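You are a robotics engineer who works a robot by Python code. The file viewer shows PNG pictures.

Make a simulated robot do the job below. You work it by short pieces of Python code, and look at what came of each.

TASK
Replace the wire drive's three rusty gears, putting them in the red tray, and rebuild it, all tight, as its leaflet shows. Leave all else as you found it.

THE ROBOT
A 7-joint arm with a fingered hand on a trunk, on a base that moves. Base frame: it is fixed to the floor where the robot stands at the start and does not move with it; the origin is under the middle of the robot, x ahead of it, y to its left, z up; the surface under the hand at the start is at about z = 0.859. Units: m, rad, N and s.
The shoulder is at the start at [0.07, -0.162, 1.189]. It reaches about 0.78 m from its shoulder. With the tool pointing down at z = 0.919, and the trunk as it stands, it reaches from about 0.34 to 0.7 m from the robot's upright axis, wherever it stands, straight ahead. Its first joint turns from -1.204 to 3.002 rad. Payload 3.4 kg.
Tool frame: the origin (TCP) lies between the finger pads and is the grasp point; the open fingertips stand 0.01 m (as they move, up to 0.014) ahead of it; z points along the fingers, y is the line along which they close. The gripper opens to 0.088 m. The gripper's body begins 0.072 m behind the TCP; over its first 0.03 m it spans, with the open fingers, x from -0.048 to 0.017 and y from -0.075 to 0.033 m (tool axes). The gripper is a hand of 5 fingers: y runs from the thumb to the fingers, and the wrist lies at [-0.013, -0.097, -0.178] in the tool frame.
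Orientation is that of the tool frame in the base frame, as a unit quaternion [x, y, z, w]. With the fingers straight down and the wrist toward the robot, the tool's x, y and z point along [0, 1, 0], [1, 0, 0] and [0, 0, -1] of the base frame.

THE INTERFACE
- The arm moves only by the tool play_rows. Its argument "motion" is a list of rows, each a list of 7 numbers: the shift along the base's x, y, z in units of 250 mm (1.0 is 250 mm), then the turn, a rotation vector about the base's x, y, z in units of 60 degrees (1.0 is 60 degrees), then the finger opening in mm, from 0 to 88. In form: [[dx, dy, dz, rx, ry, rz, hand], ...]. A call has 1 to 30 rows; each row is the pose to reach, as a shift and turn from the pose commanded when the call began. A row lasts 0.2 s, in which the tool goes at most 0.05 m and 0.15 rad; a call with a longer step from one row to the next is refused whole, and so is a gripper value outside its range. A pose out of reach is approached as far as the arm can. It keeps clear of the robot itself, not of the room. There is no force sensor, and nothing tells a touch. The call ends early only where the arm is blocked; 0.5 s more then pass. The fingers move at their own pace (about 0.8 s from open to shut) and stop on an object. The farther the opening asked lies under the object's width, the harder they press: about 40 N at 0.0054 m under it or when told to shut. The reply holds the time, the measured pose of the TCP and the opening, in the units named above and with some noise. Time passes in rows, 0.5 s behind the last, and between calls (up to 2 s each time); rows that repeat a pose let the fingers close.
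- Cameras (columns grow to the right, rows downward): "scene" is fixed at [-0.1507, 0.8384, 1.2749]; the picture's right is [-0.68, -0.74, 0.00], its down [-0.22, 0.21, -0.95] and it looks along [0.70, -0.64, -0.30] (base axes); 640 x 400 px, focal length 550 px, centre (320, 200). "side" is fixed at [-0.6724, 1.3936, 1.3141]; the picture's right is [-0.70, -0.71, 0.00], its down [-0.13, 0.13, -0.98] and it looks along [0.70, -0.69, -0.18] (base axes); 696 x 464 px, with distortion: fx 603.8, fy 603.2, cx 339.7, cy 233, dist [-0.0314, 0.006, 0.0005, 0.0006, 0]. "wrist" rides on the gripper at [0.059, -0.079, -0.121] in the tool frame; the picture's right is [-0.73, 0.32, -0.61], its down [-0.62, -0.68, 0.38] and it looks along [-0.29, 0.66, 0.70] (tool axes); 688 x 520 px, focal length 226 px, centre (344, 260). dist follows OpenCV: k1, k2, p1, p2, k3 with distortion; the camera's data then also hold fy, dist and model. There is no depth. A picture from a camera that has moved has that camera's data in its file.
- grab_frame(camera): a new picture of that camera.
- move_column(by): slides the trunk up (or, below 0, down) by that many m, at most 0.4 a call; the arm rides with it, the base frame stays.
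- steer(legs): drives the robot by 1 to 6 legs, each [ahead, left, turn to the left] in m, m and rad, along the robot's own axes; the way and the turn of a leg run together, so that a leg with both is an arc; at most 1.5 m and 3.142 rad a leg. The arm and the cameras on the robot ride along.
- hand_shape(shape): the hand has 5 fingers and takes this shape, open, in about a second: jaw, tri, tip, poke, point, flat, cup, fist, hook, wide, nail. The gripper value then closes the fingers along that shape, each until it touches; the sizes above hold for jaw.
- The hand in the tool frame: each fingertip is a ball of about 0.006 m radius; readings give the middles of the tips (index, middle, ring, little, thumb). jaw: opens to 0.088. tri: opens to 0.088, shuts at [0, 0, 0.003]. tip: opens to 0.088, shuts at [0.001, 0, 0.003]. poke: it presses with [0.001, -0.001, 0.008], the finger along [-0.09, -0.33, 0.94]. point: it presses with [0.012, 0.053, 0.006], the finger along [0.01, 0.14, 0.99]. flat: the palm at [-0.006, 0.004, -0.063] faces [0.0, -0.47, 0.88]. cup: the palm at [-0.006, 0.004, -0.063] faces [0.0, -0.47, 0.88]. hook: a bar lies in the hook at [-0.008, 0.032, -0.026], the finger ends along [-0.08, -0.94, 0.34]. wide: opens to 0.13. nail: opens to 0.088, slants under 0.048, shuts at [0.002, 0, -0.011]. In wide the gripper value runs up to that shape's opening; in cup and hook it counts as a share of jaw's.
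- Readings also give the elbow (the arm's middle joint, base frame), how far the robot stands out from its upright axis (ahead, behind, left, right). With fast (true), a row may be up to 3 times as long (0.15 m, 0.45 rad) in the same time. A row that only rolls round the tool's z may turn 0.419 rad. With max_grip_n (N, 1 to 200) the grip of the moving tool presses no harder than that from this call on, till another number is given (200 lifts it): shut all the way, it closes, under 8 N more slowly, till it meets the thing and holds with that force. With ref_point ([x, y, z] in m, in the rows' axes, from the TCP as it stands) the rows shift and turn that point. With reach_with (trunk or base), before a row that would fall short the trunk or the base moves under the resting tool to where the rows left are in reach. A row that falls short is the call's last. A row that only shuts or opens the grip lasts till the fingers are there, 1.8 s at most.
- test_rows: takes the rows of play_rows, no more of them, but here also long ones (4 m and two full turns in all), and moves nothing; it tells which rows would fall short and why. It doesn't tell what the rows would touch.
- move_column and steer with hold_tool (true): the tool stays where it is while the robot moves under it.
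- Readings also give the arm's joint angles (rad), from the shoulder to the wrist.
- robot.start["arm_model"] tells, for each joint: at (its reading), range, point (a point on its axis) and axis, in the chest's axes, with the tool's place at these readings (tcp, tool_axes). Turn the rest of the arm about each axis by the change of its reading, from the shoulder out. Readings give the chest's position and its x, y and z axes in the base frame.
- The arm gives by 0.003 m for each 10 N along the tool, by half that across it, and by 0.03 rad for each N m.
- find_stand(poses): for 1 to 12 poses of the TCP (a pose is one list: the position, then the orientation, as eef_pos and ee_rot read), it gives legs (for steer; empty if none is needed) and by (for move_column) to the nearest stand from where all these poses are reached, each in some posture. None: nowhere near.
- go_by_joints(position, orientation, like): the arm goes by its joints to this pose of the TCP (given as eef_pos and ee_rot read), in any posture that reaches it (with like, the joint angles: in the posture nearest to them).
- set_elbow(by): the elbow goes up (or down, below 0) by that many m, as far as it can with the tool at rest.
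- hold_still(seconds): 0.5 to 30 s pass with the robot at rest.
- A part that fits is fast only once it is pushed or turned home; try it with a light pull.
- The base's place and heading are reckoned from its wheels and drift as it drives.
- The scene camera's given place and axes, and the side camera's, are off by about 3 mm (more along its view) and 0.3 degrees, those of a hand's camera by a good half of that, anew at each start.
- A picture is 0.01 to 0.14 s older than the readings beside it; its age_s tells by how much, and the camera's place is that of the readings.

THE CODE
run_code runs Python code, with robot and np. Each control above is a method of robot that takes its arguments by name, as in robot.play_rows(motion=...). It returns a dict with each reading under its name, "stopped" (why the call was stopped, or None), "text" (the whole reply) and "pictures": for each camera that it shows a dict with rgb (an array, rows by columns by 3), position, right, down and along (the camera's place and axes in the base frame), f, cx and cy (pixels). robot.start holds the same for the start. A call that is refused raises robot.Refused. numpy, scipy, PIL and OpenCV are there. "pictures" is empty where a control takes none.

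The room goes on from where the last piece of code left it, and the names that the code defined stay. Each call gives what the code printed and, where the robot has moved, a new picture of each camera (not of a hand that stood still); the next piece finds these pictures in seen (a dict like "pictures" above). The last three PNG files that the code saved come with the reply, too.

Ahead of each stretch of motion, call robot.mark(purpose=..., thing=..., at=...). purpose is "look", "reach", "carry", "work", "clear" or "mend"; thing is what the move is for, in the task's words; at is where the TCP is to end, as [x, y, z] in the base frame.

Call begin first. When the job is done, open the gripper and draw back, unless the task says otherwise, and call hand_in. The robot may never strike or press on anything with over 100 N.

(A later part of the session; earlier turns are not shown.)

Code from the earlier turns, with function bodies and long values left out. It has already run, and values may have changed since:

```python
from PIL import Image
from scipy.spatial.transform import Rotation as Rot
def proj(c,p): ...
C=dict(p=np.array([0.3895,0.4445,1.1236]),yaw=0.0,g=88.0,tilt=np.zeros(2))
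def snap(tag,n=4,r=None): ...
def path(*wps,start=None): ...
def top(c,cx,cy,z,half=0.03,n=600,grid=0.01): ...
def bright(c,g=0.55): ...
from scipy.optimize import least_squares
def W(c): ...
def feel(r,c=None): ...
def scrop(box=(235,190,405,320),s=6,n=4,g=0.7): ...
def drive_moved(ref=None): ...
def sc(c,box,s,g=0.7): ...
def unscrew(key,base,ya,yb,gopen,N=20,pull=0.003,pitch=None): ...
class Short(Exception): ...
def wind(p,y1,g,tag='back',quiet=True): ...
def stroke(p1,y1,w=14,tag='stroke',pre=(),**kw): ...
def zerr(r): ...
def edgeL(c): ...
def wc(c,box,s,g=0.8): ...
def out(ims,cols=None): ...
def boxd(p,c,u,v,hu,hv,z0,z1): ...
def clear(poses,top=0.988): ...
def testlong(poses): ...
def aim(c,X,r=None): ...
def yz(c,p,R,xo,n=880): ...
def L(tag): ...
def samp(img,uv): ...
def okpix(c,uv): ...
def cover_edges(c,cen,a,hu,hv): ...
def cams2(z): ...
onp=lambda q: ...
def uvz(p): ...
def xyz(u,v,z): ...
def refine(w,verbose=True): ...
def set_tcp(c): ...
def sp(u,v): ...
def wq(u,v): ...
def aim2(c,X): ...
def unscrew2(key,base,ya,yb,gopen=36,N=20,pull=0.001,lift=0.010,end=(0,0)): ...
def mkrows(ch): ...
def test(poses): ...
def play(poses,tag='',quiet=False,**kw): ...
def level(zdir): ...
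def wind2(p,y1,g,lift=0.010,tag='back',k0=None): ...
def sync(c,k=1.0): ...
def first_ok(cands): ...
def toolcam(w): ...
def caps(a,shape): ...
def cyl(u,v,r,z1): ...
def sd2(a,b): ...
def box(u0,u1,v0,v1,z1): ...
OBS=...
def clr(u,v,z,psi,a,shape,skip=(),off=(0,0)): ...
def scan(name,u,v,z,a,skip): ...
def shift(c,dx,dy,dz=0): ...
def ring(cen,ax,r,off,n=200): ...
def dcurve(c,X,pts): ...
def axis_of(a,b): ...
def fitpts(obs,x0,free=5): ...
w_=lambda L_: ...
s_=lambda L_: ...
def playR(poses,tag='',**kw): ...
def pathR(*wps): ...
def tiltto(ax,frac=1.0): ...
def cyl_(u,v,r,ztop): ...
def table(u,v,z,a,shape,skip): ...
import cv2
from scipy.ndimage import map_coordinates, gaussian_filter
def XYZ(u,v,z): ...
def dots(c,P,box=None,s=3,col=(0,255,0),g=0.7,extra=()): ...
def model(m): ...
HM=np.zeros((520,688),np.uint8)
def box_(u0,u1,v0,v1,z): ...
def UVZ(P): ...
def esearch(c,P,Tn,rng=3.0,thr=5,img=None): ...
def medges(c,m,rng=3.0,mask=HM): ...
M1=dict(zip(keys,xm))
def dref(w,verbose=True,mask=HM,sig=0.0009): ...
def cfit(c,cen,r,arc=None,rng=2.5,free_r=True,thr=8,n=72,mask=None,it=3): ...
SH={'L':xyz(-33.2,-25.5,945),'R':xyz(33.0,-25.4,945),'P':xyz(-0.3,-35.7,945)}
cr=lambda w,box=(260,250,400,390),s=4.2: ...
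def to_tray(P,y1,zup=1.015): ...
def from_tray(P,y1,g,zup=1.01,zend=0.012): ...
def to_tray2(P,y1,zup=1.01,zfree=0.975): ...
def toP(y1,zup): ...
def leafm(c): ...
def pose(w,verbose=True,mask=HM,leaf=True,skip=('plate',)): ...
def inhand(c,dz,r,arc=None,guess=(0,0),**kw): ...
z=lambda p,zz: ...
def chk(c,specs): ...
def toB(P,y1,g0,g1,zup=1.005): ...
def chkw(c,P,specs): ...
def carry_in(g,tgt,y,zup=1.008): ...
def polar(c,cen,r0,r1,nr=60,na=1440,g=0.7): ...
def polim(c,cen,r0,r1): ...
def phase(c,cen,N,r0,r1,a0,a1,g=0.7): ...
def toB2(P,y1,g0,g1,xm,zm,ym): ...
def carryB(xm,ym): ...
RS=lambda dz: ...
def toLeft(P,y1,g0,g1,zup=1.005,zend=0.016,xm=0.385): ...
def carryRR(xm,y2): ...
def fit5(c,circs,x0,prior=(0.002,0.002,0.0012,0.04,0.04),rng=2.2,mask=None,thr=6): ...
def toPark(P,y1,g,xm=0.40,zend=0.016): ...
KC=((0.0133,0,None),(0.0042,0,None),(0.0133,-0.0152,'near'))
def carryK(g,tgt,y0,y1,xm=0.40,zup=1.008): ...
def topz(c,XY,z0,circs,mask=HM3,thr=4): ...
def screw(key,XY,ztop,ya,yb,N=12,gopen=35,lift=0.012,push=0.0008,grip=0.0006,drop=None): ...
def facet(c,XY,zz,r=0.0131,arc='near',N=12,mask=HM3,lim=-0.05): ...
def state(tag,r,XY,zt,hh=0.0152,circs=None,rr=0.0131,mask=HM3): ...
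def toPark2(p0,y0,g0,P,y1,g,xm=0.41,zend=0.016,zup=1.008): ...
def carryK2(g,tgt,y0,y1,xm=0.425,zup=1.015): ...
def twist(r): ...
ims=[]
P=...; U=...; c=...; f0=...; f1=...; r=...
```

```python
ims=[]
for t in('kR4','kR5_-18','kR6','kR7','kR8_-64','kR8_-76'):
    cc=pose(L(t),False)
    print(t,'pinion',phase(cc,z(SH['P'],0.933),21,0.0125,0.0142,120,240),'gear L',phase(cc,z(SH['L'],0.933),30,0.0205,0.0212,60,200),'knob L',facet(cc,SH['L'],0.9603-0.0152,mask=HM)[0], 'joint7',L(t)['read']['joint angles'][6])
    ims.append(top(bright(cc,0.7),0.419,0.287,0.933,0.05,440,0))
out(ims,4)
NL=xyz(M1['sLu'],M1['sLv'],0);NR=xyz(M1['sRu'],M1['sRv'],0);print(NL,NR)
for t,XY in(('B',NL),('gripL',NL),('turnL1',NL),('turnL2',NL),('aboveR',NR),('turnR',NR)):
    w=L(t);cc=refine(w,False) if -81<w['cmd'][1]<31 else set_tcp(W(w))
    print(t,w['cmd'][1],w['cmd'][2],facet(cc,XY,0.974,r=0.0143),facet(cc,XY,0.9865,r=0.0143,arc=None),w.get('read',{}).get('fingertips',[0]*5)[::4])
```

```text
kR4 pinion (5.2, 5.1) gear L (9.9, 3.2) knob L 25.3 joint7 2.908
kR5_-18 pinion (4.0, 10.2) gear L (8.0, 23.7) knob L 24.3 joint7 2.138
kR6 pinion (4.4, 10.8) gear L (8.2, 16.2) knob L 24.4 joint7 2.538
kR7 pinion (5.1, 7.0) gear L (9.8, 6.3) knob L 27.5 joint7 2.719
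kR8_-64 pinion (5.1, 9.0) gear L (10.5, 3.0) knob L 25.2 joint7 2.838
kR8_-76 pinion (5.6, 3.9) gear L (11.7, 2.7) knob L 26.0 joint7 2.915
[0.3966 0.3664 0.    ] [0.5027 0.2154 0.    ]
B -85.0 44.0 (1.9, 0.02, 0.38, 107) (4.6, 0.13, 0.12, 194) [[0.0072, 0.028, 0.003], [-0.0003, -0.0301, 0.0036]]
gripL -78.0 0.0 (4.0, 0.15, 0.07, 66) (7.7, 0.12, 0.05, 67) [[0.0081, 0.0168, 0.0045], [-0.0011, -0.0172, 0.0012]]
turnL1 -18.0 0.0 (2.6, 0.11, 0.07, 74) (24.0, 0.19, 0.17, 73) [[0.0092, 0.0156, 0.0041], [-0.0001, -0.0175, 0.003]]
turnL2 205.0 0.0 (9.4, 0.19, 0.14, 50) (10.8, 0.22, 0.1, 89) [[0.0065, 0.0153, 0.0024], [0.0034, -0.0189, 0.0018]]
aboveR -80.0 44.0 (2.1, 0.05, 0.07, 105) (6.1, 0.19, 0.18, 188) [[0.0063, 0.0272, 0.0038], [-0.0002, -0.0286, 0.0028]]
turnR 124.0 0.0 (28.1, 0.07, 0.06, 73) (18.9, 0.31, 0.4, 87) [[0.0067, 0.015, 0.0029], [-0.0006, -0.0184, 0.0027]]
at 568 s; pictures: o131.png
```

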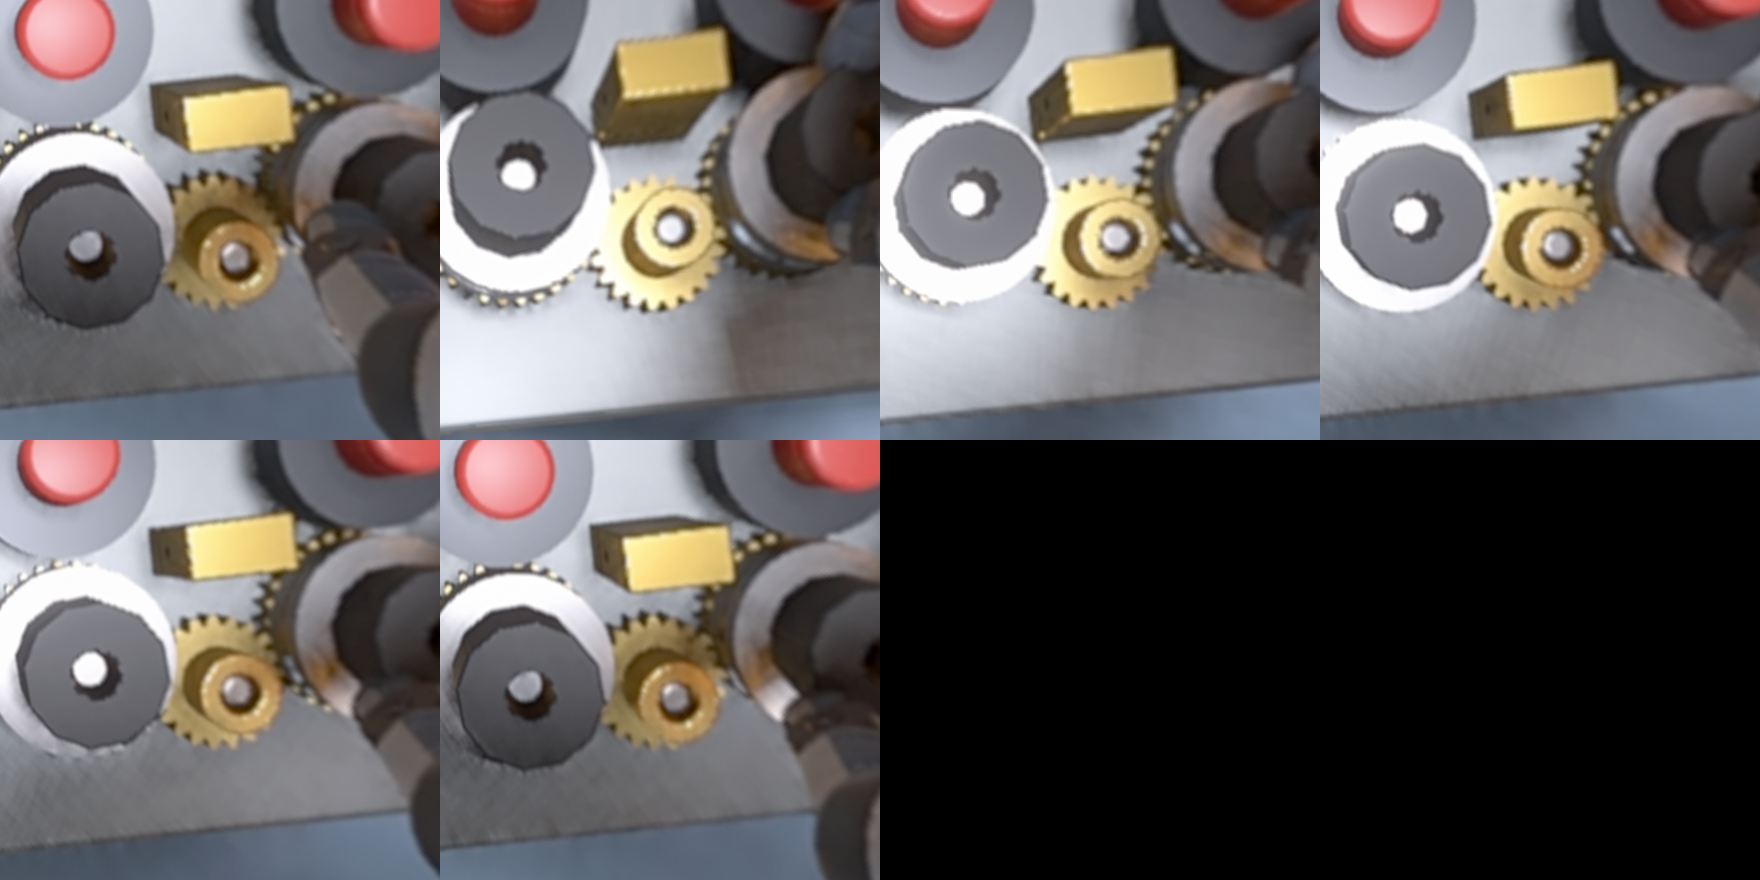

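```python
OBS['knobR']=cyl_(33,-25.4,13.5,960.5)
for psi in range(-45,66,8): print(psi,clr(-33.2,-25.5,960,psi,24.5,'tri',('park','shL','hubL')),clr(-33.2,-25.5,960,psi,22,'tri',('park','shL','hubL')),end=' | ')
```

```text
-45 (2.8, 'gC') (3.8, 'gC') | -37 (1.5, 'gC') (2.4, 'gC') | -29 (1.7, 'gC') (2.4, 'gC') | -21 (0.3, 'capL') (1.5, 'capL') | -13 (-1.1, 'capL') (0.3, 'capL') | -5 (-1.2, 'capL') (0.3, 'capL') | 3 (0.1, 'capL') (1.5, 'capL') | 11 (-0.6, 'capL') (0.9, 'capL') | 19 (-1.3, 'capL') (0.2, 'capL') | 27 (-0.7, 'capL') (0.6, 'capL') | 35 (1.2, 'capL') (2.2, 'capL') | 43 (4.1, 'capL') (4.8, 'capL') | 51 (4.1, 'gL') (5.4, 'rollL') | 59 (4.7, 'gL') (5.4, 'rollL') |
at 568 s; pictures: none, as the robot has not moved
```

```python
pR=z(SH['R'],0.9603);pL=z(SH['L'],0.9600)
ps=path((pR+[0,0,0.006],-76,35),(pR+[0,0,0.016],-68,35),(pL+[0,0,0.016],42,35),(pL+[0,0,0.007],50,35),(pL,50,35),start=(pR,-76,35))
t=test(ps);print(len(ps),t)
if not t:
    robot.mark(purpose='clear',thing='right knob',at=(pR+[0,0,0.016]).tolist())
    play([(pR,-76,35)],'open',quiet=True)
    robot.mark(purpose='reach',thing='left knob',at=pL.tolist())
    r=play(ps,'at kL',quiet=True)
    robot.mark(purpose='work',thing='left knob',at=pL.tolist())
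    f0=24.8;tot=0;ims=[];first=True
    for y in(22,6,-10):
        r=stroke(pL,y,w=7,tag='kL8',pre=[(pL,50,0)] if first else (),max_grip_n=32);first=False
        c,zz,f1,P,U=state(f'kL8_{y}',r,SH['L'],0.9603);d=(f0-f1+4)%30-4;tot+=d;print('turned',round(d,1),'total',round(tot,1),'twist',twist(r));f0=f1
        ims.append(dots(c,P,(290,270,365,345),7.8,g=0.5,extra=[(U,(255,0,255))]))
        if tot>17 or d<2: break
    out(ims,3)
```

```text
18 None
kL8 t=575.4 pos=[0.4206 0.3225 0.9607] err(mm)=[-0.4  1.3  0.7] yaw=21.9/22.0 tilt=[ 0.09 -0.48] w=15.2 stop=None
    tips [[7.5, 14.4, 2.0], [-6.3, 15.8, 2.8], [-7.4, -14.6, 0.8]] q [1.735, 0.75, -2.012, 2.346, 0.738, -1.096, 1.485] trunk 0.257
   kL8_22: top 0.9606 facet (22.7, 0.15, 0.05, 69) yaw err -0.08 tips x [ 7.5 -6.3 -7.4] y [ 14.4  15.8 -14.6] z [2.  2.8 0.8]
turned 2.1 total 2.1 twist 8.0
kL8 t=576.4 pos=[0.4213 0.3215 0.9601] err(mm)=[0.3 0.3 0.1] yaw=6.3/6.0 tilt=[ 0.17 -0.15] w=15.9 stop=None
    tips [[4.9, 16.0, 3.9], [-7.6, 14.6, 3.1], [-5.5, -15.7, 2.0]] q [1.759, 0.642, -2.044, 2.354, 0.747, -1.295, 1.81] trunk 0.257
   kL8_6: top 0.9609 facet (6.9, 0.15, 0.06, 75) yaw err 0.54 tips x [ 4.9 -7.6 -5.5] y [ 16.   14.6 -15.7] z [3.9 3.1 2. ]
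turned 15.8 total 17.9 twist 4.2
at 576 s; pictures: scene, wrist, side, o132.png
```

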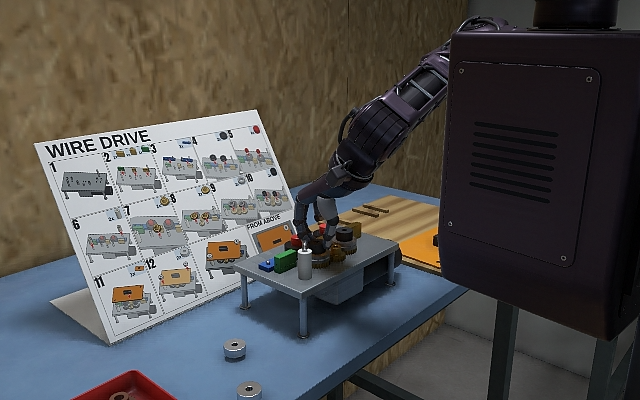

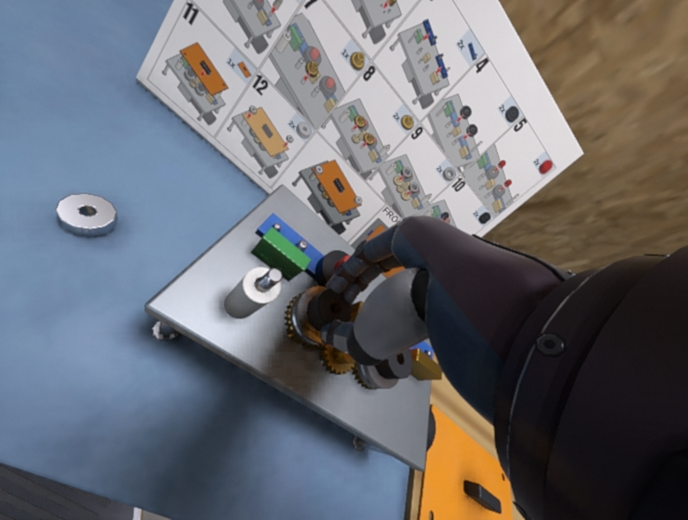

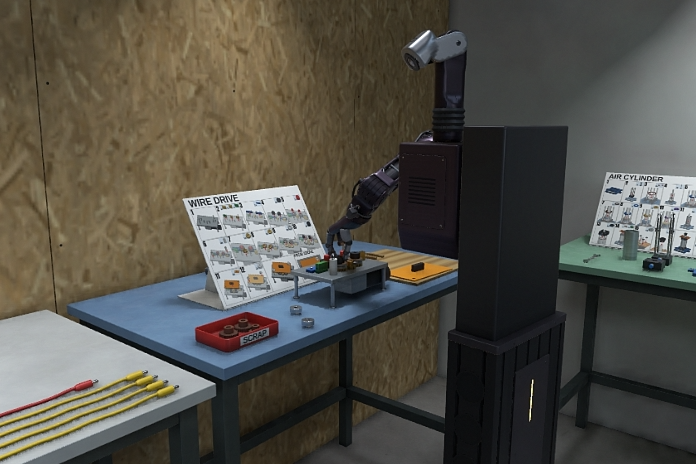

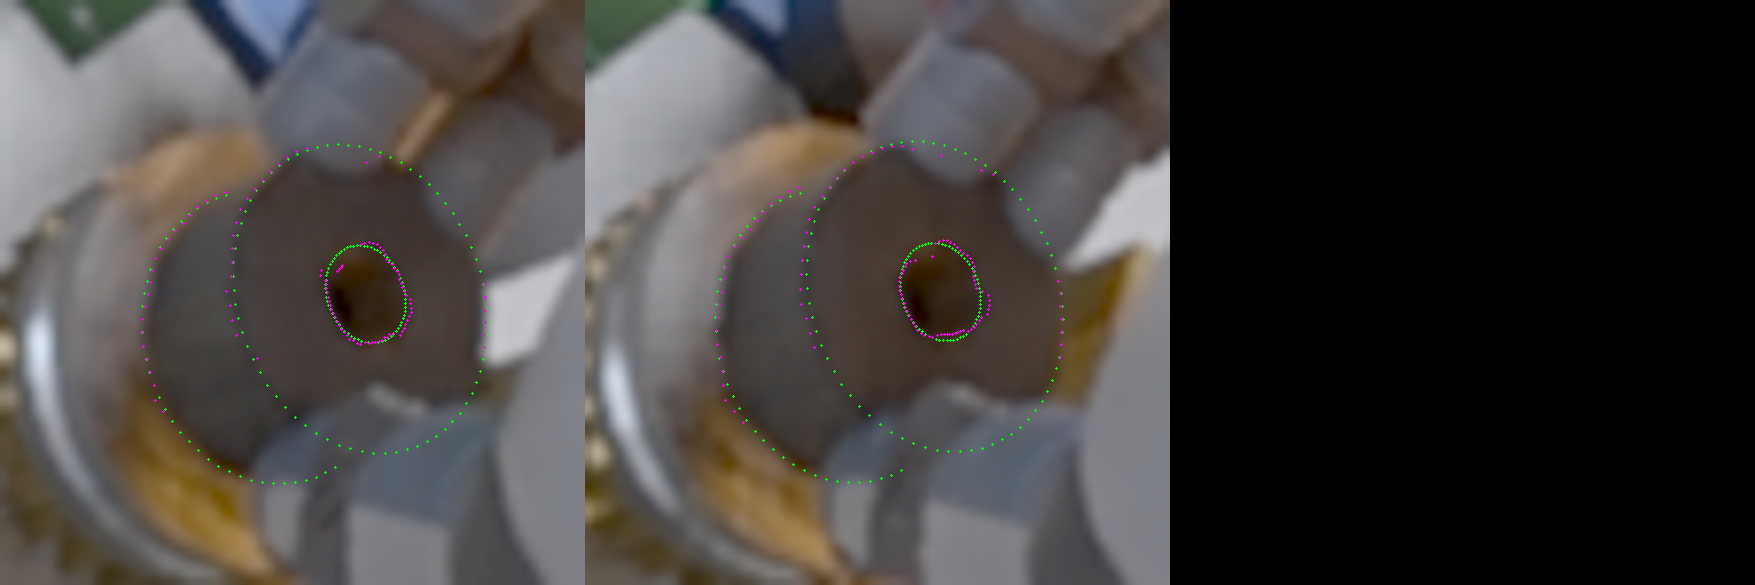

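```python
CV=dict(a=0.099,b=0.060,hu=0.0804,hv=0.0451,hr=0.0048,th=0.003)
HMH=np.zeros((520,688),np.uint8);cv2.fillPoly(HMH,[np.array([(290,290),(310,270),(322,255),(360,228),(400,205),(470,220),(560,275),(688,240),(688,520),(490,520),(480,430),(425,358),(360,380),(300,365)])],1)
def cover_pts(x,cv,cam):
    """x: centre of the top face (3), yaw, two slopes"""
    R=Rot.from_rotvec([x[4],x[5],0]).as_matrix()@Rot.from_rotvec([0,0,x[3]]).as_matrix();eu=R@[0,-1.,0];ev=R@[1.,0,0];ez=R[:,2];P=[];T=[];N=[]
    for nm,n_,t_,d_,h_,k in(('front',-ev,eu,cv['b'],cv['a'],50),('back',ev,eu,cv['b'],cv['a'],50),('left',-eu,ev,cv['a'],cv['b'],30),('right',eu,ev,cv['a'],cv['b'],30)):
        s=np.linspace(-0.96,0.96,k)[:,None]*h_;near=(cam-(x[:3]+n_*d_))@n_>0
        P.append(x[:3]+n_*d_+s*t_-(cv['th']*ez if near else 0));T.append(np.tile(t_,(k,1)));N+=[nm]*k
    t=np.arange(36)/36*2*np.pi;O=np.outer(np.cos(t),eu)+np.outer(np.sin(t),ev);H=[]
    for s,nm in((-1,'hL'),(1,'hR')):
        h=x[:3]+s*(cv['hu']*eu+cv['hv']*ev);H.append(h);P.append(h+cv['hr']*O);T.append(np.cross(ez,O));N+=[nm]*36
    return np.vstack(P),np.vstack(T),np.array(N),np.array(H)
def cover_obs(c,x,cv,rng,holes=True,mask=HMH):
    P,T,N,H=cover_pts(x,cv,c['position']);U0=proj(c,P);vis=((P-c['position'])@c['along']>0.02)&(U0[:,0]>8)&(U0[:,0]<680)&(U0[:,1]>8)&(U0[:,1]<512)
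    vis&=mask[np.clip(U0[:,1],0,519).astype(int),np.clip(U0[:,0],0,687).astype(int)]==0
    if not holes: vis&=~np.isin(N,('hL','hR'))
    im=bright(c,0.7)['rgb'].astype(float);img=gaussian_filter(np.stack([im[...,0]-im[...,2],0.35*im[...,0],0.35*im[...,2]],-1),(0.5,0.5,0))
    i=np.where(vis)[0];U,n,ok,g=esearch(c,P[i],T[i],rng,10,img);return i[ok],U[ok],n[ok]
def coverfit(c,x0,prior=(0.01,0.01,0.001,0.2,0.01,0.01),rngs=(8,5,3,2,2),holes=True,verbose=True,cv=None):
    cv=cv or CV;x=np.array(x0,float);x0=x.copy()
    for k,rng in enumerate(rngs):
        i,U,n=cover_obs(c,x,cv,rng,holes and rng<=3)
        s=least_squares(lambda x:np.r_[((proj(c,cover_pts(x,cv,c['position'])[0][i])-U)*n).sum(1)/0.4/np.sqrt(max(1,len(i)/20)),(x-x0)/prior],x,x_scale=[1e-3]*3+[0.01]*3,loss='soft_l1',f_scale=0.4);x=s.x
    P,T,N,H=cover_pts(x,cv,c['position']);res=((proj(c,P[i])-U)*n).sum(1)
    if verbose: print('   cover',np.round(x[:3],4),'yaw',round(np.degrees(x[3]),2),'tilt',np.round(np.degrees(x[4:]),2),'holes',np.round(H,4).tolist(),{k:(int((N[i]==k).sum()),round(float(np.median(res[N[i]==k])),2)) for k in np.unique(N[i])})
    return x,P[i],U,H
xs=np.array([0.4497,0.2901,0.9704,np.radians(5.77),0,0]);xb=np.array([0.423,-0.015,0.862,np.radians(2),0,0])
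ims=[]
for t in('aboveH','gripH','aboveR','A'):
    cc=refine(L(t),False);print(t);x,P,U,H=coverfit(cc,xs,holes=False,prior=(0.005,0.005,0.0005,0.1,0.003,0.003))
for t in('setC','parkedC','aboveA','aboveB','overR','aboveRL2'):
    cc=pose(L(t),False) if t in('overR','aboveRL2') else set_tcp(W(L(t)));print(t);x,P,U,H=coverfit(cc,xb,prior=(0.005,0.005,0.0005,0.1,0.003,0.003))
    if t=='parkedC': ims.append(dots(cc,P,(60,180,420,510),4,extra=[(U,(255,0,255))]))
out(ims)
```

```text
aboveH
   cover [0.4498 0.2896 0.9695] yaw 5.82 tilt [ 0.85 -0.04] holes [[0.3968, 0.365, 0.9705], [0.5028, 0.2142, 0.9684]] {np.str_('back'): (22, 0.22), np.str_('front'): (50, -0.03), np.str_('left'): (30, -0.01), np.str_('right'): (15, 0.22)}
gripH
   cover [0.4499 0.2898 0.9693] yaw 5.8 tilt [ 0.37 -0.02] holes [[0.3969, 0.3653, 0.9698], [0.5029, 0.2144, 0.9688]] {np.str_('back'): (21, -0.01), np.str_('front'): (50, -0.02), np.str_('left'): (30, 0.0), np.str_('right'): (19, 0.04)}
aboveR
   cover [0.4495 0.2901 0.9696] yaw 5.88 tilt [-0.01 -0.05] holes [[0.3964, 0.3654, 0.9696], [0.5026, 0.2147, 0.9697]] {np.str_('back'): (34, -0.01), np.str_('front'): (25, 0.04)}
A
   cover [0.4498 0.2899 0.97  ] yaw 5.77 tilt [-0.15 -0.01] holes [[0.3969, 0.3654, 0.9698], [0.5028, 0.2145, 0.9702]] {np.str_('back'): (34, -0.05), np.str_('front'): (4, 0.44), np.str_('left'): (30, 0.01)}
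setC
   cover [ 0.4229 -0.0145  0.8621] yaw 1.62 tilt [-0.02 -0.29] holes [[0.3756, 0.0646, 0.8619], [0.4703, -0.0936, 0.8624]] {np.str_('back'): (20, 0.26), np.str_('front'): (50, -0.01), np.str_('hL'): (36, 0.31), np.str_('left'): (30, -0.21), np.str_('right'): (20, -0.01)}
parkedC
   cover [ 0.4237 -0.0152  0.8615] yaw 1.73 tilt [ 0.06 -0.46] holes [[0.3762, 0.0638, 0.8612], [0.4712, -0.0942, 0.8618]] {np.str_('back'): (22, 0.23), np.str_('front'): (50, -0.01), np.str_('hL'): (36, 0.57), np.str_('left'): (30, -0.24), np.str_('right'): (17, 0.22)}
aboveA
   cover [ 0.4232 -0.014   0.862 ] yaw 1.57 tilt [0.16 0.09] holes [[0.3759, 0.0651, 0.8623], [0.4704, -0.0931, 0.8617]] {np.str_('back'): (25, -0.0), np.str_('front'): (18, -0.1), np.str_('hR'): (31, 0.71), np.str_('right'): (24, 0.05)}
aboveB
   cover [ 0.4225 -0.0127  0.862 ] yaw 1.7 tilt [0.01 0.12] holes [[0.375, 0.0664, 0.8621], [0.4699, -0.0917, 0.8618]] {np.str_('back'): (16, 0.04), np.str_('front'): (2, -1.06), np.str_('hR'): (36, 0.73), np.str_('right'): (30, 0.03)}
overR
   cover [ 0.4235 -0.0142  0.8639] yaw 1.73 tilt [0.24 0.04] holes [[0.376, 0.0648, 0.8642], [0.471, -0.0933, 0.8635]] {np.str_('back'): (50, 0.04), np.str_('front'): (35, -0.46), np.str_('hL'): (7, 0.08), np.str_('hR'): (24, 0.15), np.str_('left'): (23, -0.09), np.str_('right'): (30, 0.04)}
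aboveRL2
   cover [ 0.4237 -0.0169  0.862 ] yaw 1.75 tilt [-0.01 -0.01] holes [[0.3762, 0.0621, 0.862], [0.4713, -0.0959, 0.8621]] {np.str_('back'): (50, 0.0), np.str_('hR'): (19, 0.1), np.str_('left'): (10, -0.0), np.str_('right'): (18, 0.03)}
at 576 s; pictures: o133.png
```

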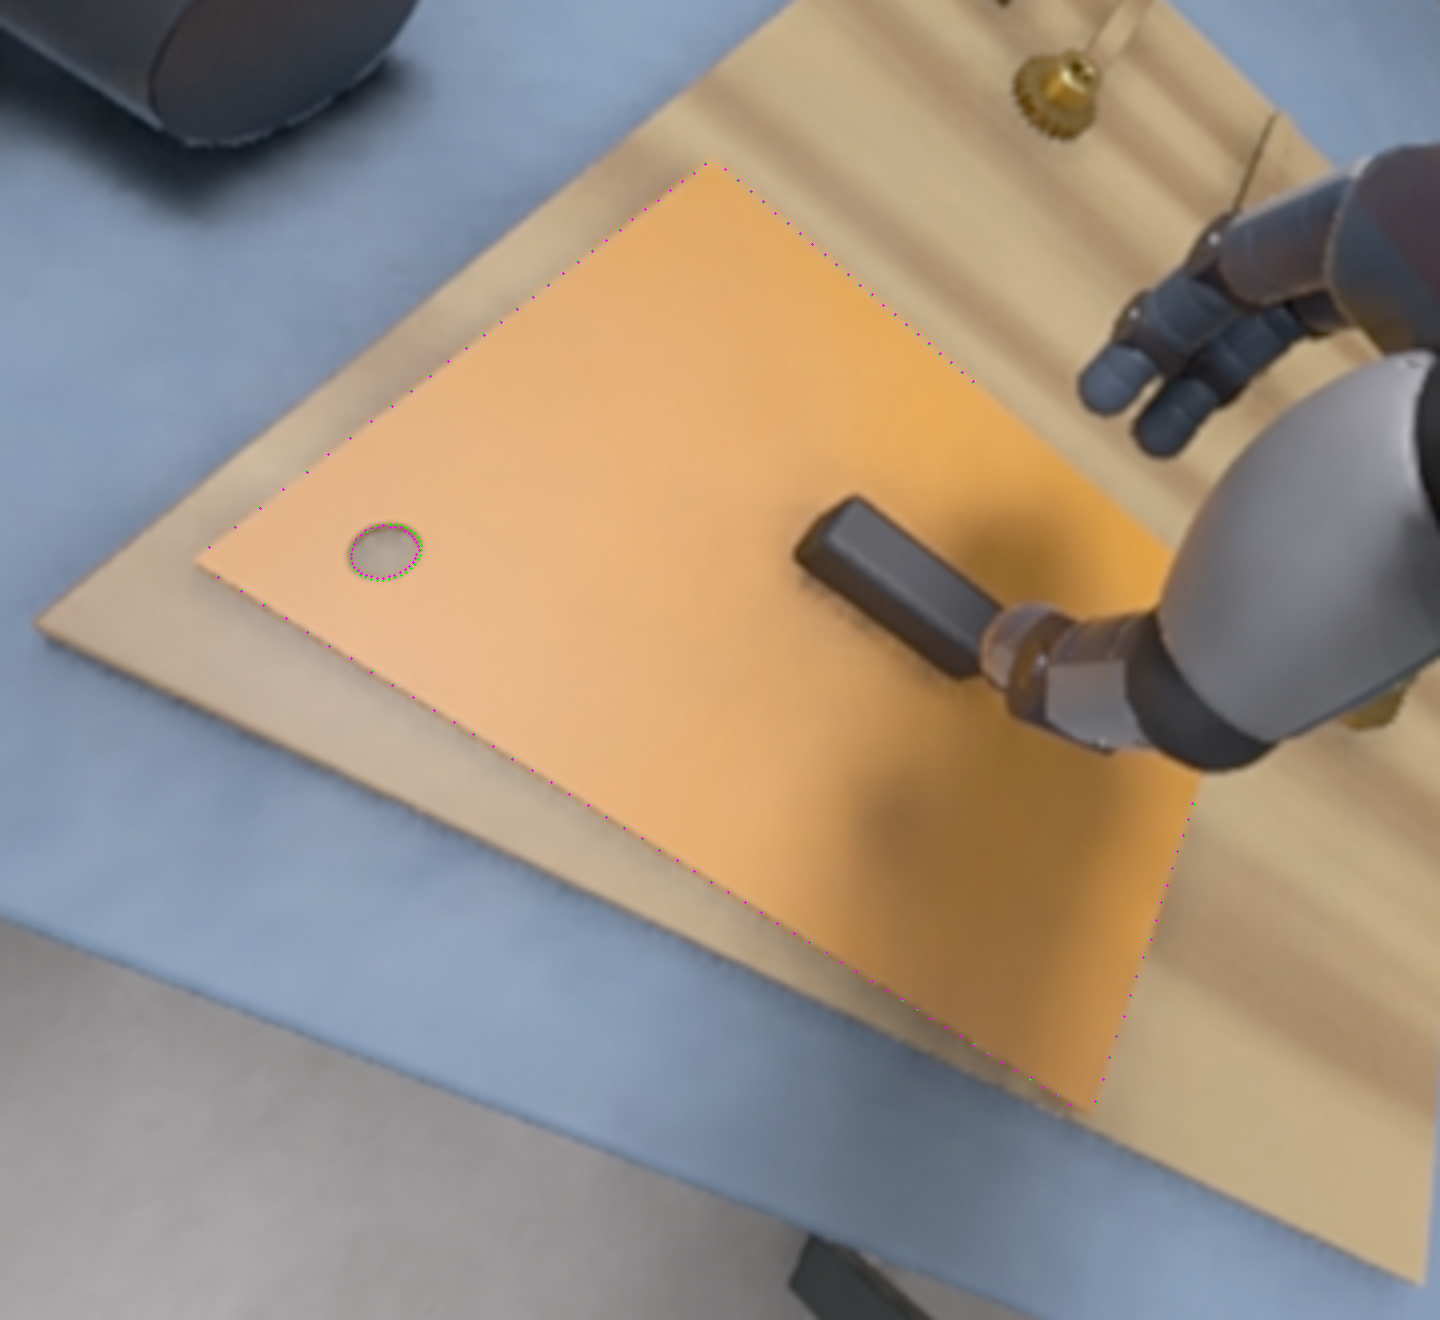

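```python
ST={}
for k,XY in(('L',NL),('R',NR)):
    obs=[]
    for t in('overP2','enterP2','seatP','overL','enterL3','overHL','aboveRL2','rLdown2','overR','seatR','overKL','enterKL','kR5_-18','kR6','enterKR','overKR','aboveP'):
        cc=pose(L(t),False);U=proj(cc,z(XY,0.980))
        if not(12<U[0]<676 and 12<U[1]<508) or HM[int(U[1]),int(U[0])] or (z(XY,0.98)-cc['position'])@cc['along']<0.02: continue
        p,rr,E,res=cfit(cc,z(XY,0.9795),0.003,rng=2.5)
        if len(E)>55 and res<0.2 and abs(rr-0.003)<0.0006: obs.append((cc['position'],p,rr,t))
    A=np.zeros((3,3));b=np.zeros(3)
    for o,p,rr,t in obs: d=(p-o)/np.linalg.norm(p-o);M=np.eye(3)-np.outer(d,d);A+=M;b+=M@o
    X=np.linalg.solve(A,b);ST[k]=X;print(k,np.round(X,4),[(t,np.round((p-X)[:2]*1000,1).tolist(),round(rr*1000,1)) for o,p,rr,t in obs])
print((ST['L']+ST['R'])/2,np.linalg.norm(ST['L']-ST['R']),UVZ(ST['L']),UVZ(ST['R']))
sets=[(refine(L(t),False),0) for t in('aboveH','gripH','aboveR','A')]+[(set_tcp(W(L(t))),1) for t in('setC','parkedC','aboveA','aboveB')]
ks=['a','b','hu','hv','hr'];X0=[coverfit(c_,xb if k else xs,holes=bool(k),prior=(0.005,0.005,0.0005,0.1,0.003,0.003),verbose=False)[0] for c_,k in sets];v=np.r_[[CV[k] for k in ks],np.ravel(X0)]
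for it in range(3):
    cv=dict(CV,**dict(zip(ks,v[:5])));ob=[cover_obs(c_,v[5+6*j:11+6*j],cv,2.5,bool(k)) for j,(c_,k) in enumerate(sets)]
    def f(v):
        cv=dict(CV,**dict(zip(ks,v[:5])));o=[(v[2:4]-[0.0804,0.0451])/0.0003]
        for j,((c_,k),(i,U,n)) in enumerate(zip(sets,ob)):
            x=v[5+6*j:11+6*j];o.append(((proj(c_,cover_pts(x,cv,c_['position'])[0][i])-U)*n).sum(1)/0.4/2.5)
            o.append((x-(xb if k else [0.4497,0.2908,0.9692,np.radians(5.77),0,0]))/((0.003,0.003,0.0008,0.05,0.003,0.003) if k else (0.0005,0.0005,0.0005,0.004,0.002,0.002)))
        return np.concatenate(o)
    v=least_squares(f,v,x_scale=0.001,loss='soft_l1').x
CV=dict(CV,**dict(zip(ks,v[:5])));print(CV);print(np.round(v[5:].reshape(-1,6)*[1,1,1,57.3,57.3,57.3],4))
```

```text
L [0.3971 0.3661 0.9806] [('overP2', [-0.1, -0.1], np.float64(3.1)), ('enterP2', [-0.2, -0.0], np.float64(3.1)), ('seatP', [-0.2, -0.1], np.float64(3.2)), ('enterKL', [1.1, -0.1], np.float64(3.3)), ('kR5_-18', [-0.1, 0.3], np.float64(3.0)), ('kR6', [-0.4, 0.3], np.float64(3.1)), ('enterKR', [0.8, 1.5], np.float64(2.8))]
R [0.5025 0.2154 0.9808] [('enterP2', [1.0, -1.9], np.float64(3.1)), ('enterKR', [2.1, 0.5], np.float64(3.1))]
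[0.4498 0.2908 0.9807] 0.18398742690249942 [-80.2644 -44.8424 980.558 ] [ 80.3618  44.8822 980.8414]
{'a': np.float64(0.09842408136257752), 'b': np.float64(0.060126912126052694), 'hu': np.float64(0.0800819395982178), 'hv': np.float64(0.045553667908441065), 'hr': np.float64(0.004303605393190674), 'th': 0.003}
[[ 0.4499  0.2904  0.9696  5.7605  0.0415 -0.0414]
 [ 0.4499  0.2905  0.9696  5.7752 -0.0192  0.0083]
 [ 0.4492  0.2908  0.9692  5.8517  0.0077 -0.0122]
 [ 0.4499  0.2903  0.9693  5.735  -0.0074 -0.0072]
 [ 0.4229 -0.0142  0.8627  1.6795 -0.0228  0.0124]
 [ 0.4238 -0.0148  0.8621  1.7417  0.0098  0.0056]
 [ 0.423  -0.0144  0.8619  1.6354  0.0187  0.015 ]
 [ 0.4225 -0.0131  0.8624  1.8415 -0.0301  0.0422]]
at 576 s; pictures: none, as the robot has not moved
```

```python
ST['L']=np.array([0.3969,0.3662,0.9806]);ST['R']=np.array([0.5026,0.2153,0.9806])
HP=np.array([0.4232,-0.0142,0.875]);p0=z(SH['L'],0.9603)
def toH(xm,zu):
    return path((p0+[0,0,0.008],6,33),(p0+[0,0,0.024],6,33),(z(p0+[0.003,-0.025,0],zu),5,30),([xm,0.15,zu],3,28),(HP+[0.002,0.04,0.085],1.7,28),(HP+[0,0.005,0.05],1.7,28),(HP+[0,0,0.028],1.7,28),(HP+[0,0,0.018],1.7,28),start=(p0,6,33))
ps=first_ok([toH(xm,zu)+[(HP,1.7,28)] for xm,zu in((0.43,0.995),(0.45,0.995),(0.45,1.01))])[:-1]
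robot.mark(purpose='clear',thing='left knob',at=(p0+[0,0,0.024]).tolist())
play([(p0,6,33)],'open',quiet=True)
robot.mark(purpose='reach',thing='cover',at=HP.tolist())
r=play(ps,'above cover');w=snap('aboveC2',n=8,r=r);c=set_tcp(W(w));print(c['tcp'])
x,P,U,H=coverfit(c,np.array([0.4232,-0.0142,0.862,np.radians(1.7),0,0]),prior=(0.005,0.005,0.001,0.1,0.003,0.003))
print('rel',(x[:3]-c['tcp'])*1000,'hand yaw',np.degrees(np.arctan2(c['Rt'][1,1],c['Rt'][0,1])))
out([dots(c,P,(60,150,440,510),2.2,extra=[(U,(255,0,255))]),scrop((280,200,384,296),8)],2)
```

```text
path 0 15 {'drive': 0.048, 'tray': 0.434, 'leaf': 0.163}
above cover t=580.9 pos=[ 0.423  -0.0132  0.8928] err(mm)=[-0.2  1.  -0.2] yaw=1.5/1.7 tilt=[ 0.17 -0.32] w=28.1 stop=None
    tips [[7.2, 20.1, 4.1], [-7.0, 20.5, 4.5], [0.0, -20.4, 1.3]] q [1.77, 1.559, -2.227, 1.913, 1.007, -0.567, 0.641] trunk 0.257
[ 0.4232 -0.0146  0.8929]
   cover [ 0.4241 -0.0157  0.8625] yaw 1.76 tilt [-0.02  0.  ] holes [[0.3761, 0.0629, 0.8625], [0.4721, -0.0944, 0.8625]] {np.str_('back'): (21, 0.01), np.str_('front'): (50, 0.0), np.str_('hL'): (36, -0.21), np.str_('left'): (30, 0.0), np.str_('right'): (17, 0.04)}
rel [  0.8638  -1.1891 -30.3881] hand yaw 1.4708953138676986
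at 581 s; pictures: scene, wrist, side, o134.png
```

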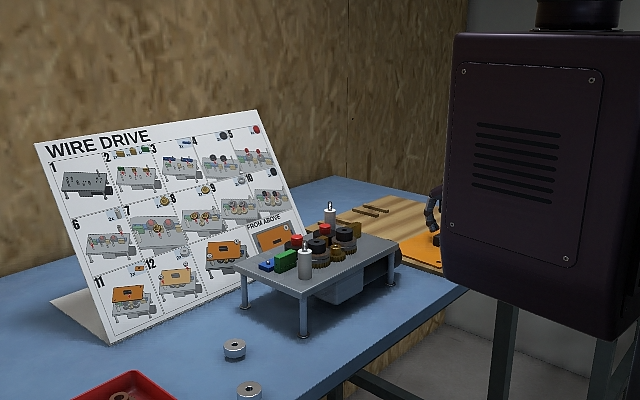

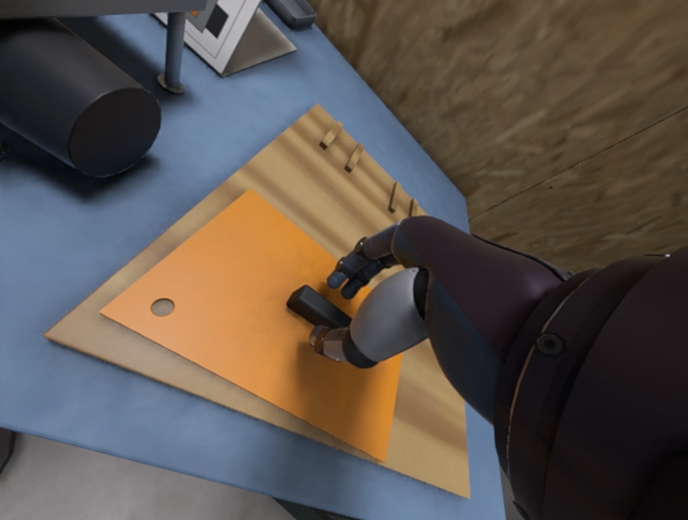

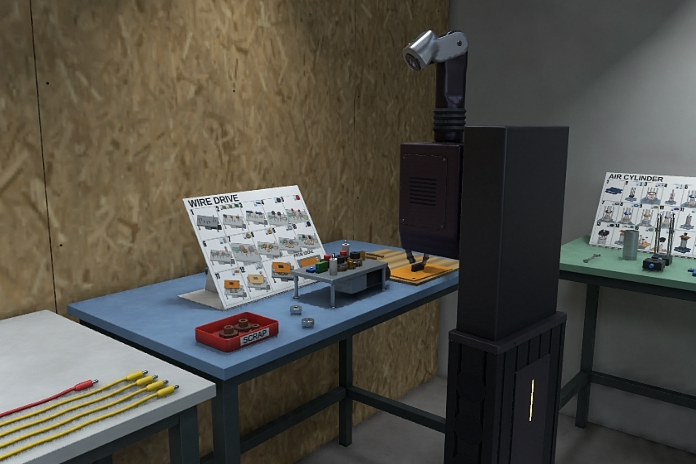

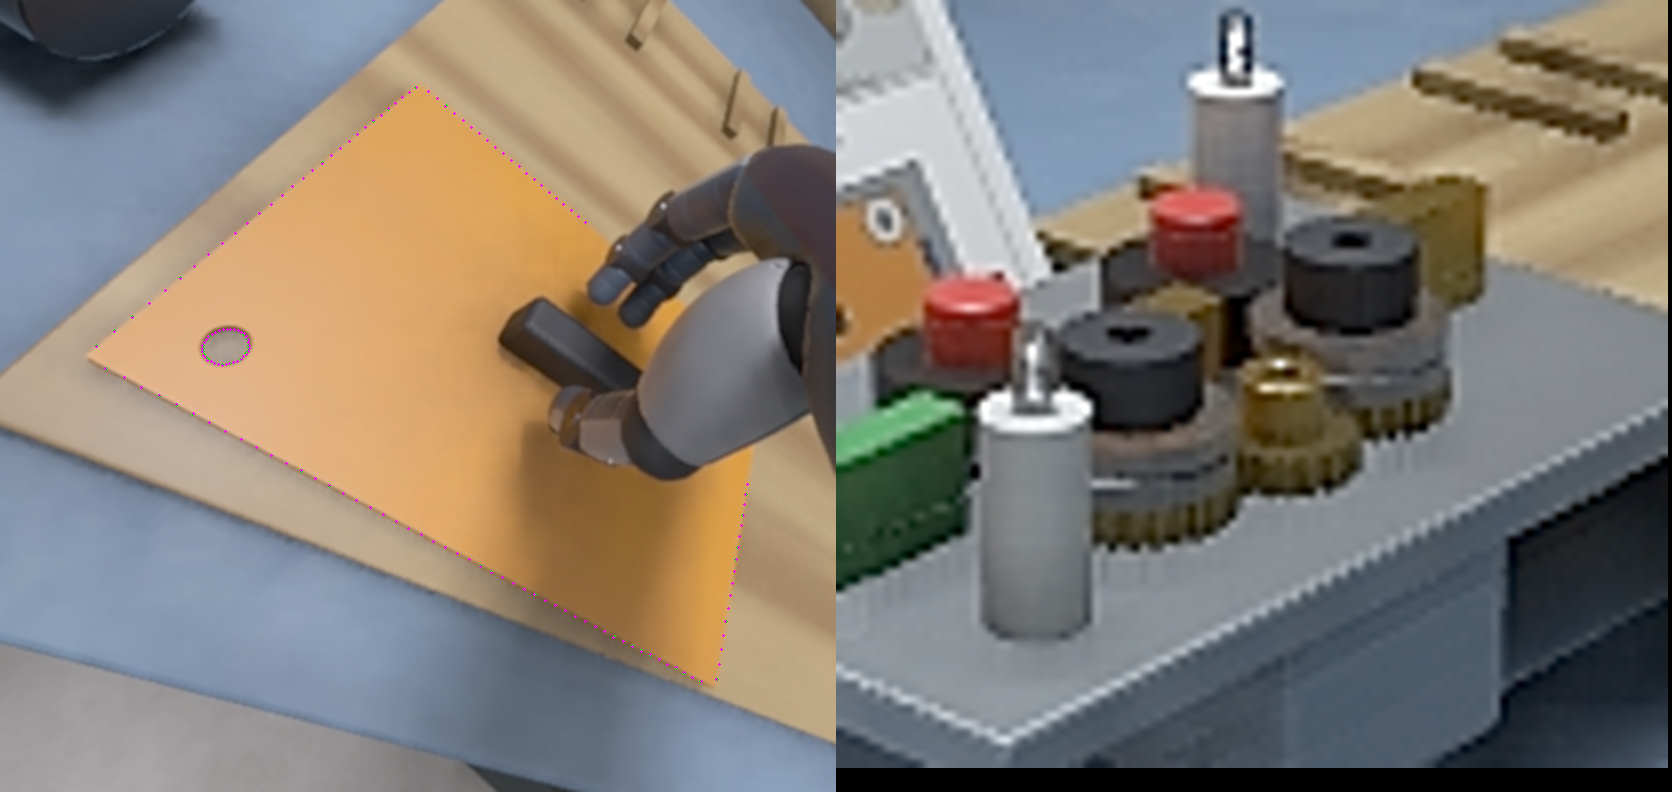

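```python
g=z(HP+[0.0009,-0.0011,0],0.8755)
r=play([(g+[0,0,0.007],2,22),(g,2,20),(g,2,0)],'grip cover',max_grip_n=8)
robot.mark(purpose='carry',thing='cover',at=[0.4498,0.2905,0.983])
r=play([(g+[0,0,0.004],2,0),(g+[0,0,0.012],2,0),(g+[0,0,0.024],2,0)],'lift cover')
w=snap('liftC2',n=8,r=r);c=set_tcp(W(w));print(c['tcp'])
def inhandC(c,dyaw=0.0,rel=(0,0,-0.013),tilt=(0,0),**kw):
    hy=np.arctan2(c['Rt'][1,1],c['Rt'][0,1])
    x,P,U,H=coverfit(c,np.r_[c['tcp']+rel,hy+np.radians(dyaw),np.radians(tilt)],prior=(0.003,0.003,0.002,0.1,0.05,0.05),**kw)
    print('   rel',np.round((x[:3]-c['tcp'])*1000,2),'dyaw',round(np.degrees(x[3]-hy),2));return x,P,U,H
x,P,U,H=inhandC(c,rngs=(14,8,5,3,2,2))
out([dots(c,P,(60,130,440,510),2.2,extra=[(U,(255,0,255))])])
```

```text
grip cover t=583.9 pos=[ 0.4246 -0.0145  0.8746] err(mm)=[ 0.5  0.8 -0.9] yaw=2.1/2.0 tilt=[ 0.09 -0.24] w=11.5 stop=None
    tips [[6.9, 10.7, 2.5], [-6.7, 10.4, 2.9], [-0.5, -12.4, 2.5]] q [1.721, 1.52, -2.25, 1.869, 0.962, -0.492, 0.688] trunk 0.257
lift cover t=585.1 pos=[ 0.4246 -0.0134  0.901 ] err(mm)=[0.5 1.9 1.5] yaw=2.1/2.0 tilt=[ 0.09 -0.24] w=11.4 stop=None
    tips [[6.9, 10.7, 2.5], [-6.7, 10.4, 2.9], [-0.7, -11.0, 1.8]] q [1.766, 1.566, -2.192, 1.911, 1.056, -0.585, 0.585] trunk 0.257
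[ 0.4253 -0.0147  0.8997]
   cover [ 0.4251 -0.0146  0.8876] yaw 1.31 tilt [1.13 0.74] holes [[0.3778, 0.0644, 0.8898], [0.4725, -0.0936, 0.8854]] {np.str_('back'): (21, 0.01), np.str_('front'): (50, -0.02), np.str_('hL'): (36, -0.52), np.str_('left'): (30, -0.24), np.str_('right'): (18, -0.0)}
   rel [ -0.15   0.06 -12.13] dyaw -0.65
at 585 s; pictures: scene, wrist, side, o135.png
```

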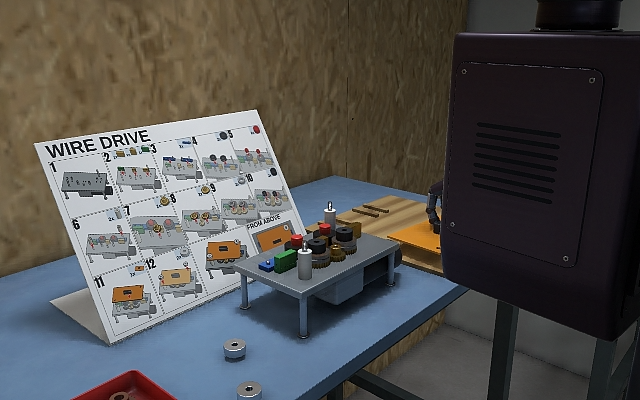

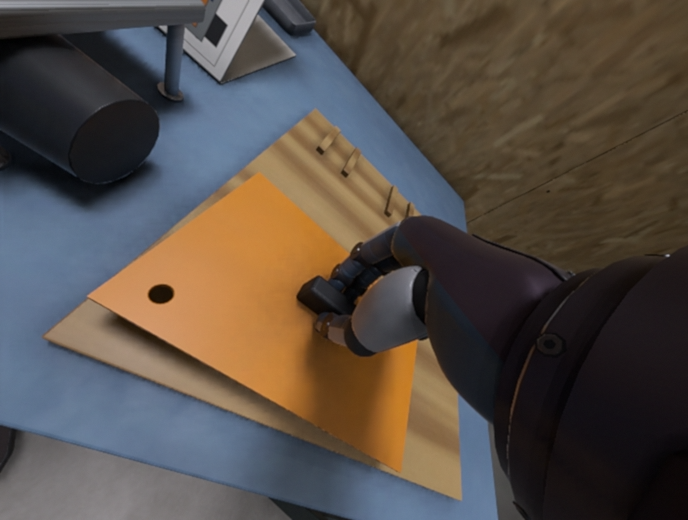

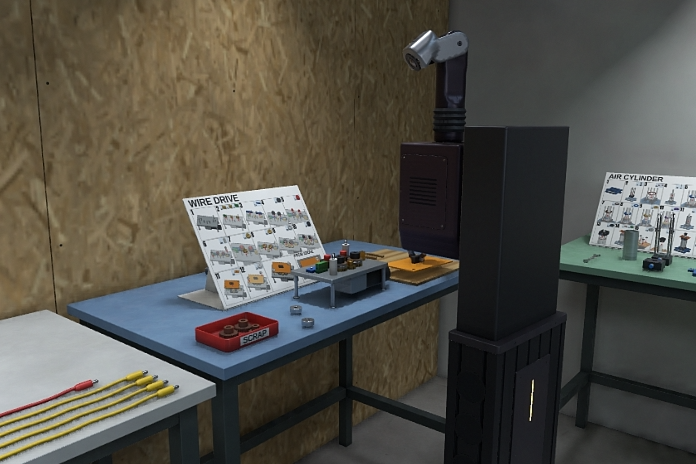

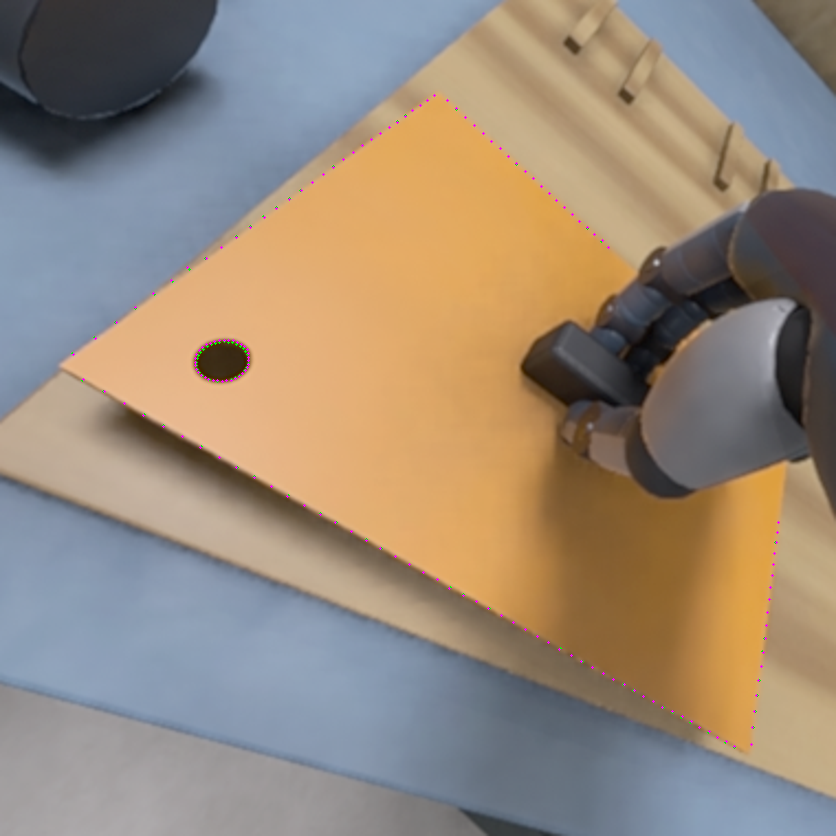

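```python
tgt=np.array([0.4498,0.2905,1.002])
def carC(zu,xm):
    return path((g+[0,0.001,0.042],2,0),(g+[0.002,0.004,0.10],2.5,0,0.032),([0.428,0.012,zu-0.012],3,0),([0.433,0.045,zu],3.5,0),([xm,0.25,zu],6,0,0.036),(z(tgt+[0,-0.016,0],zu-0.003),6.4,0),(z(tgt+[0,-0.003,0],1.009),6.4,0),(tgt+[0,0,0.003],6.4,0),(tgt,6.4,0))
ps=first_ok([carC(1.018,0.448),carC(1.025,0.452)])
r=play(ps,'over studs');w=snap('overC',n=12,r=r)
def poseC(w):
    m=HM.copy();c0=set_tcp(W(w));R=Rot.from_euler('z',C['yaw'],degrees=True).as_matrix()
    cs=[c0['tcp']+R@[sx*0.068,sy*0.106,-0.013] for sx,sy in((1,1),(-1,1),(-1,-1),(1,-1))]
    cv2.fillPoly(m,[proj(c0,np.array(cs)).astype(int)],1);return pose(w,mask=m)
c=poseC(w);x,P,U,H=inhandC(c,-0.65,(0,0,-0.012),(1,0.7))
print('hole - stud',np.round((H-[ST['L'],ST['R']])*1000,1))
out([dots(c,P,(20,130,440,510),2.1,extra=[(U,(255,0,255))]),scrop((270,180,394,286),7.2)],2)
```

```text
path 0 15 {'drive': 0.037, 'tray': 0.332, 'leaf': 0.134}
over studs t=588.5 pos=[0.4522 0.2912 1.0033] err(mm)=[2.4 0.7 1.3] yaw=6.3/6.4 tilt=[ 0.1 -0.4] w=11.4 stop=None
    tips [[6.9, 10.7, 2.5], [-6.7, 10.4, 2.9], [-0.7, -11.0, 1.8]] q [1.861, 0.773, -1.976, 2.288, 0.923, -1.215, 1.58] trunk 0.257
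   pose 416 0 None [ 0.  -0.3  0.4  0.2 -0.1 -0.2] tcp [0.4513 0.2903 1.003 ] cmd err [ 1.5 -0.2  1. ]
   cover [0.4511 0.2904 0.9905] yaw 5.3 tilt [0.73 0.69] holes [[0.3984, 0.3659, 0.9921], [0.5039, 0.2148, 0.9889]] {np.str_('back'): (19, 0.19), np.str_('front'): (50, 0.02), np.str_('hL'): (36, -0.26), np.str_('left'): (30, 0.03), np.str_('right'): (19, 0.03)}
   rel [ -0.17   0.07 -12.44] dyaw -0.98
hole - stud [[ 1.5 -0.3 11.5]
 [ 1.3 -0.5  8.3]]
at 589 s; pictures: scene, wrist, side, o136.png
```

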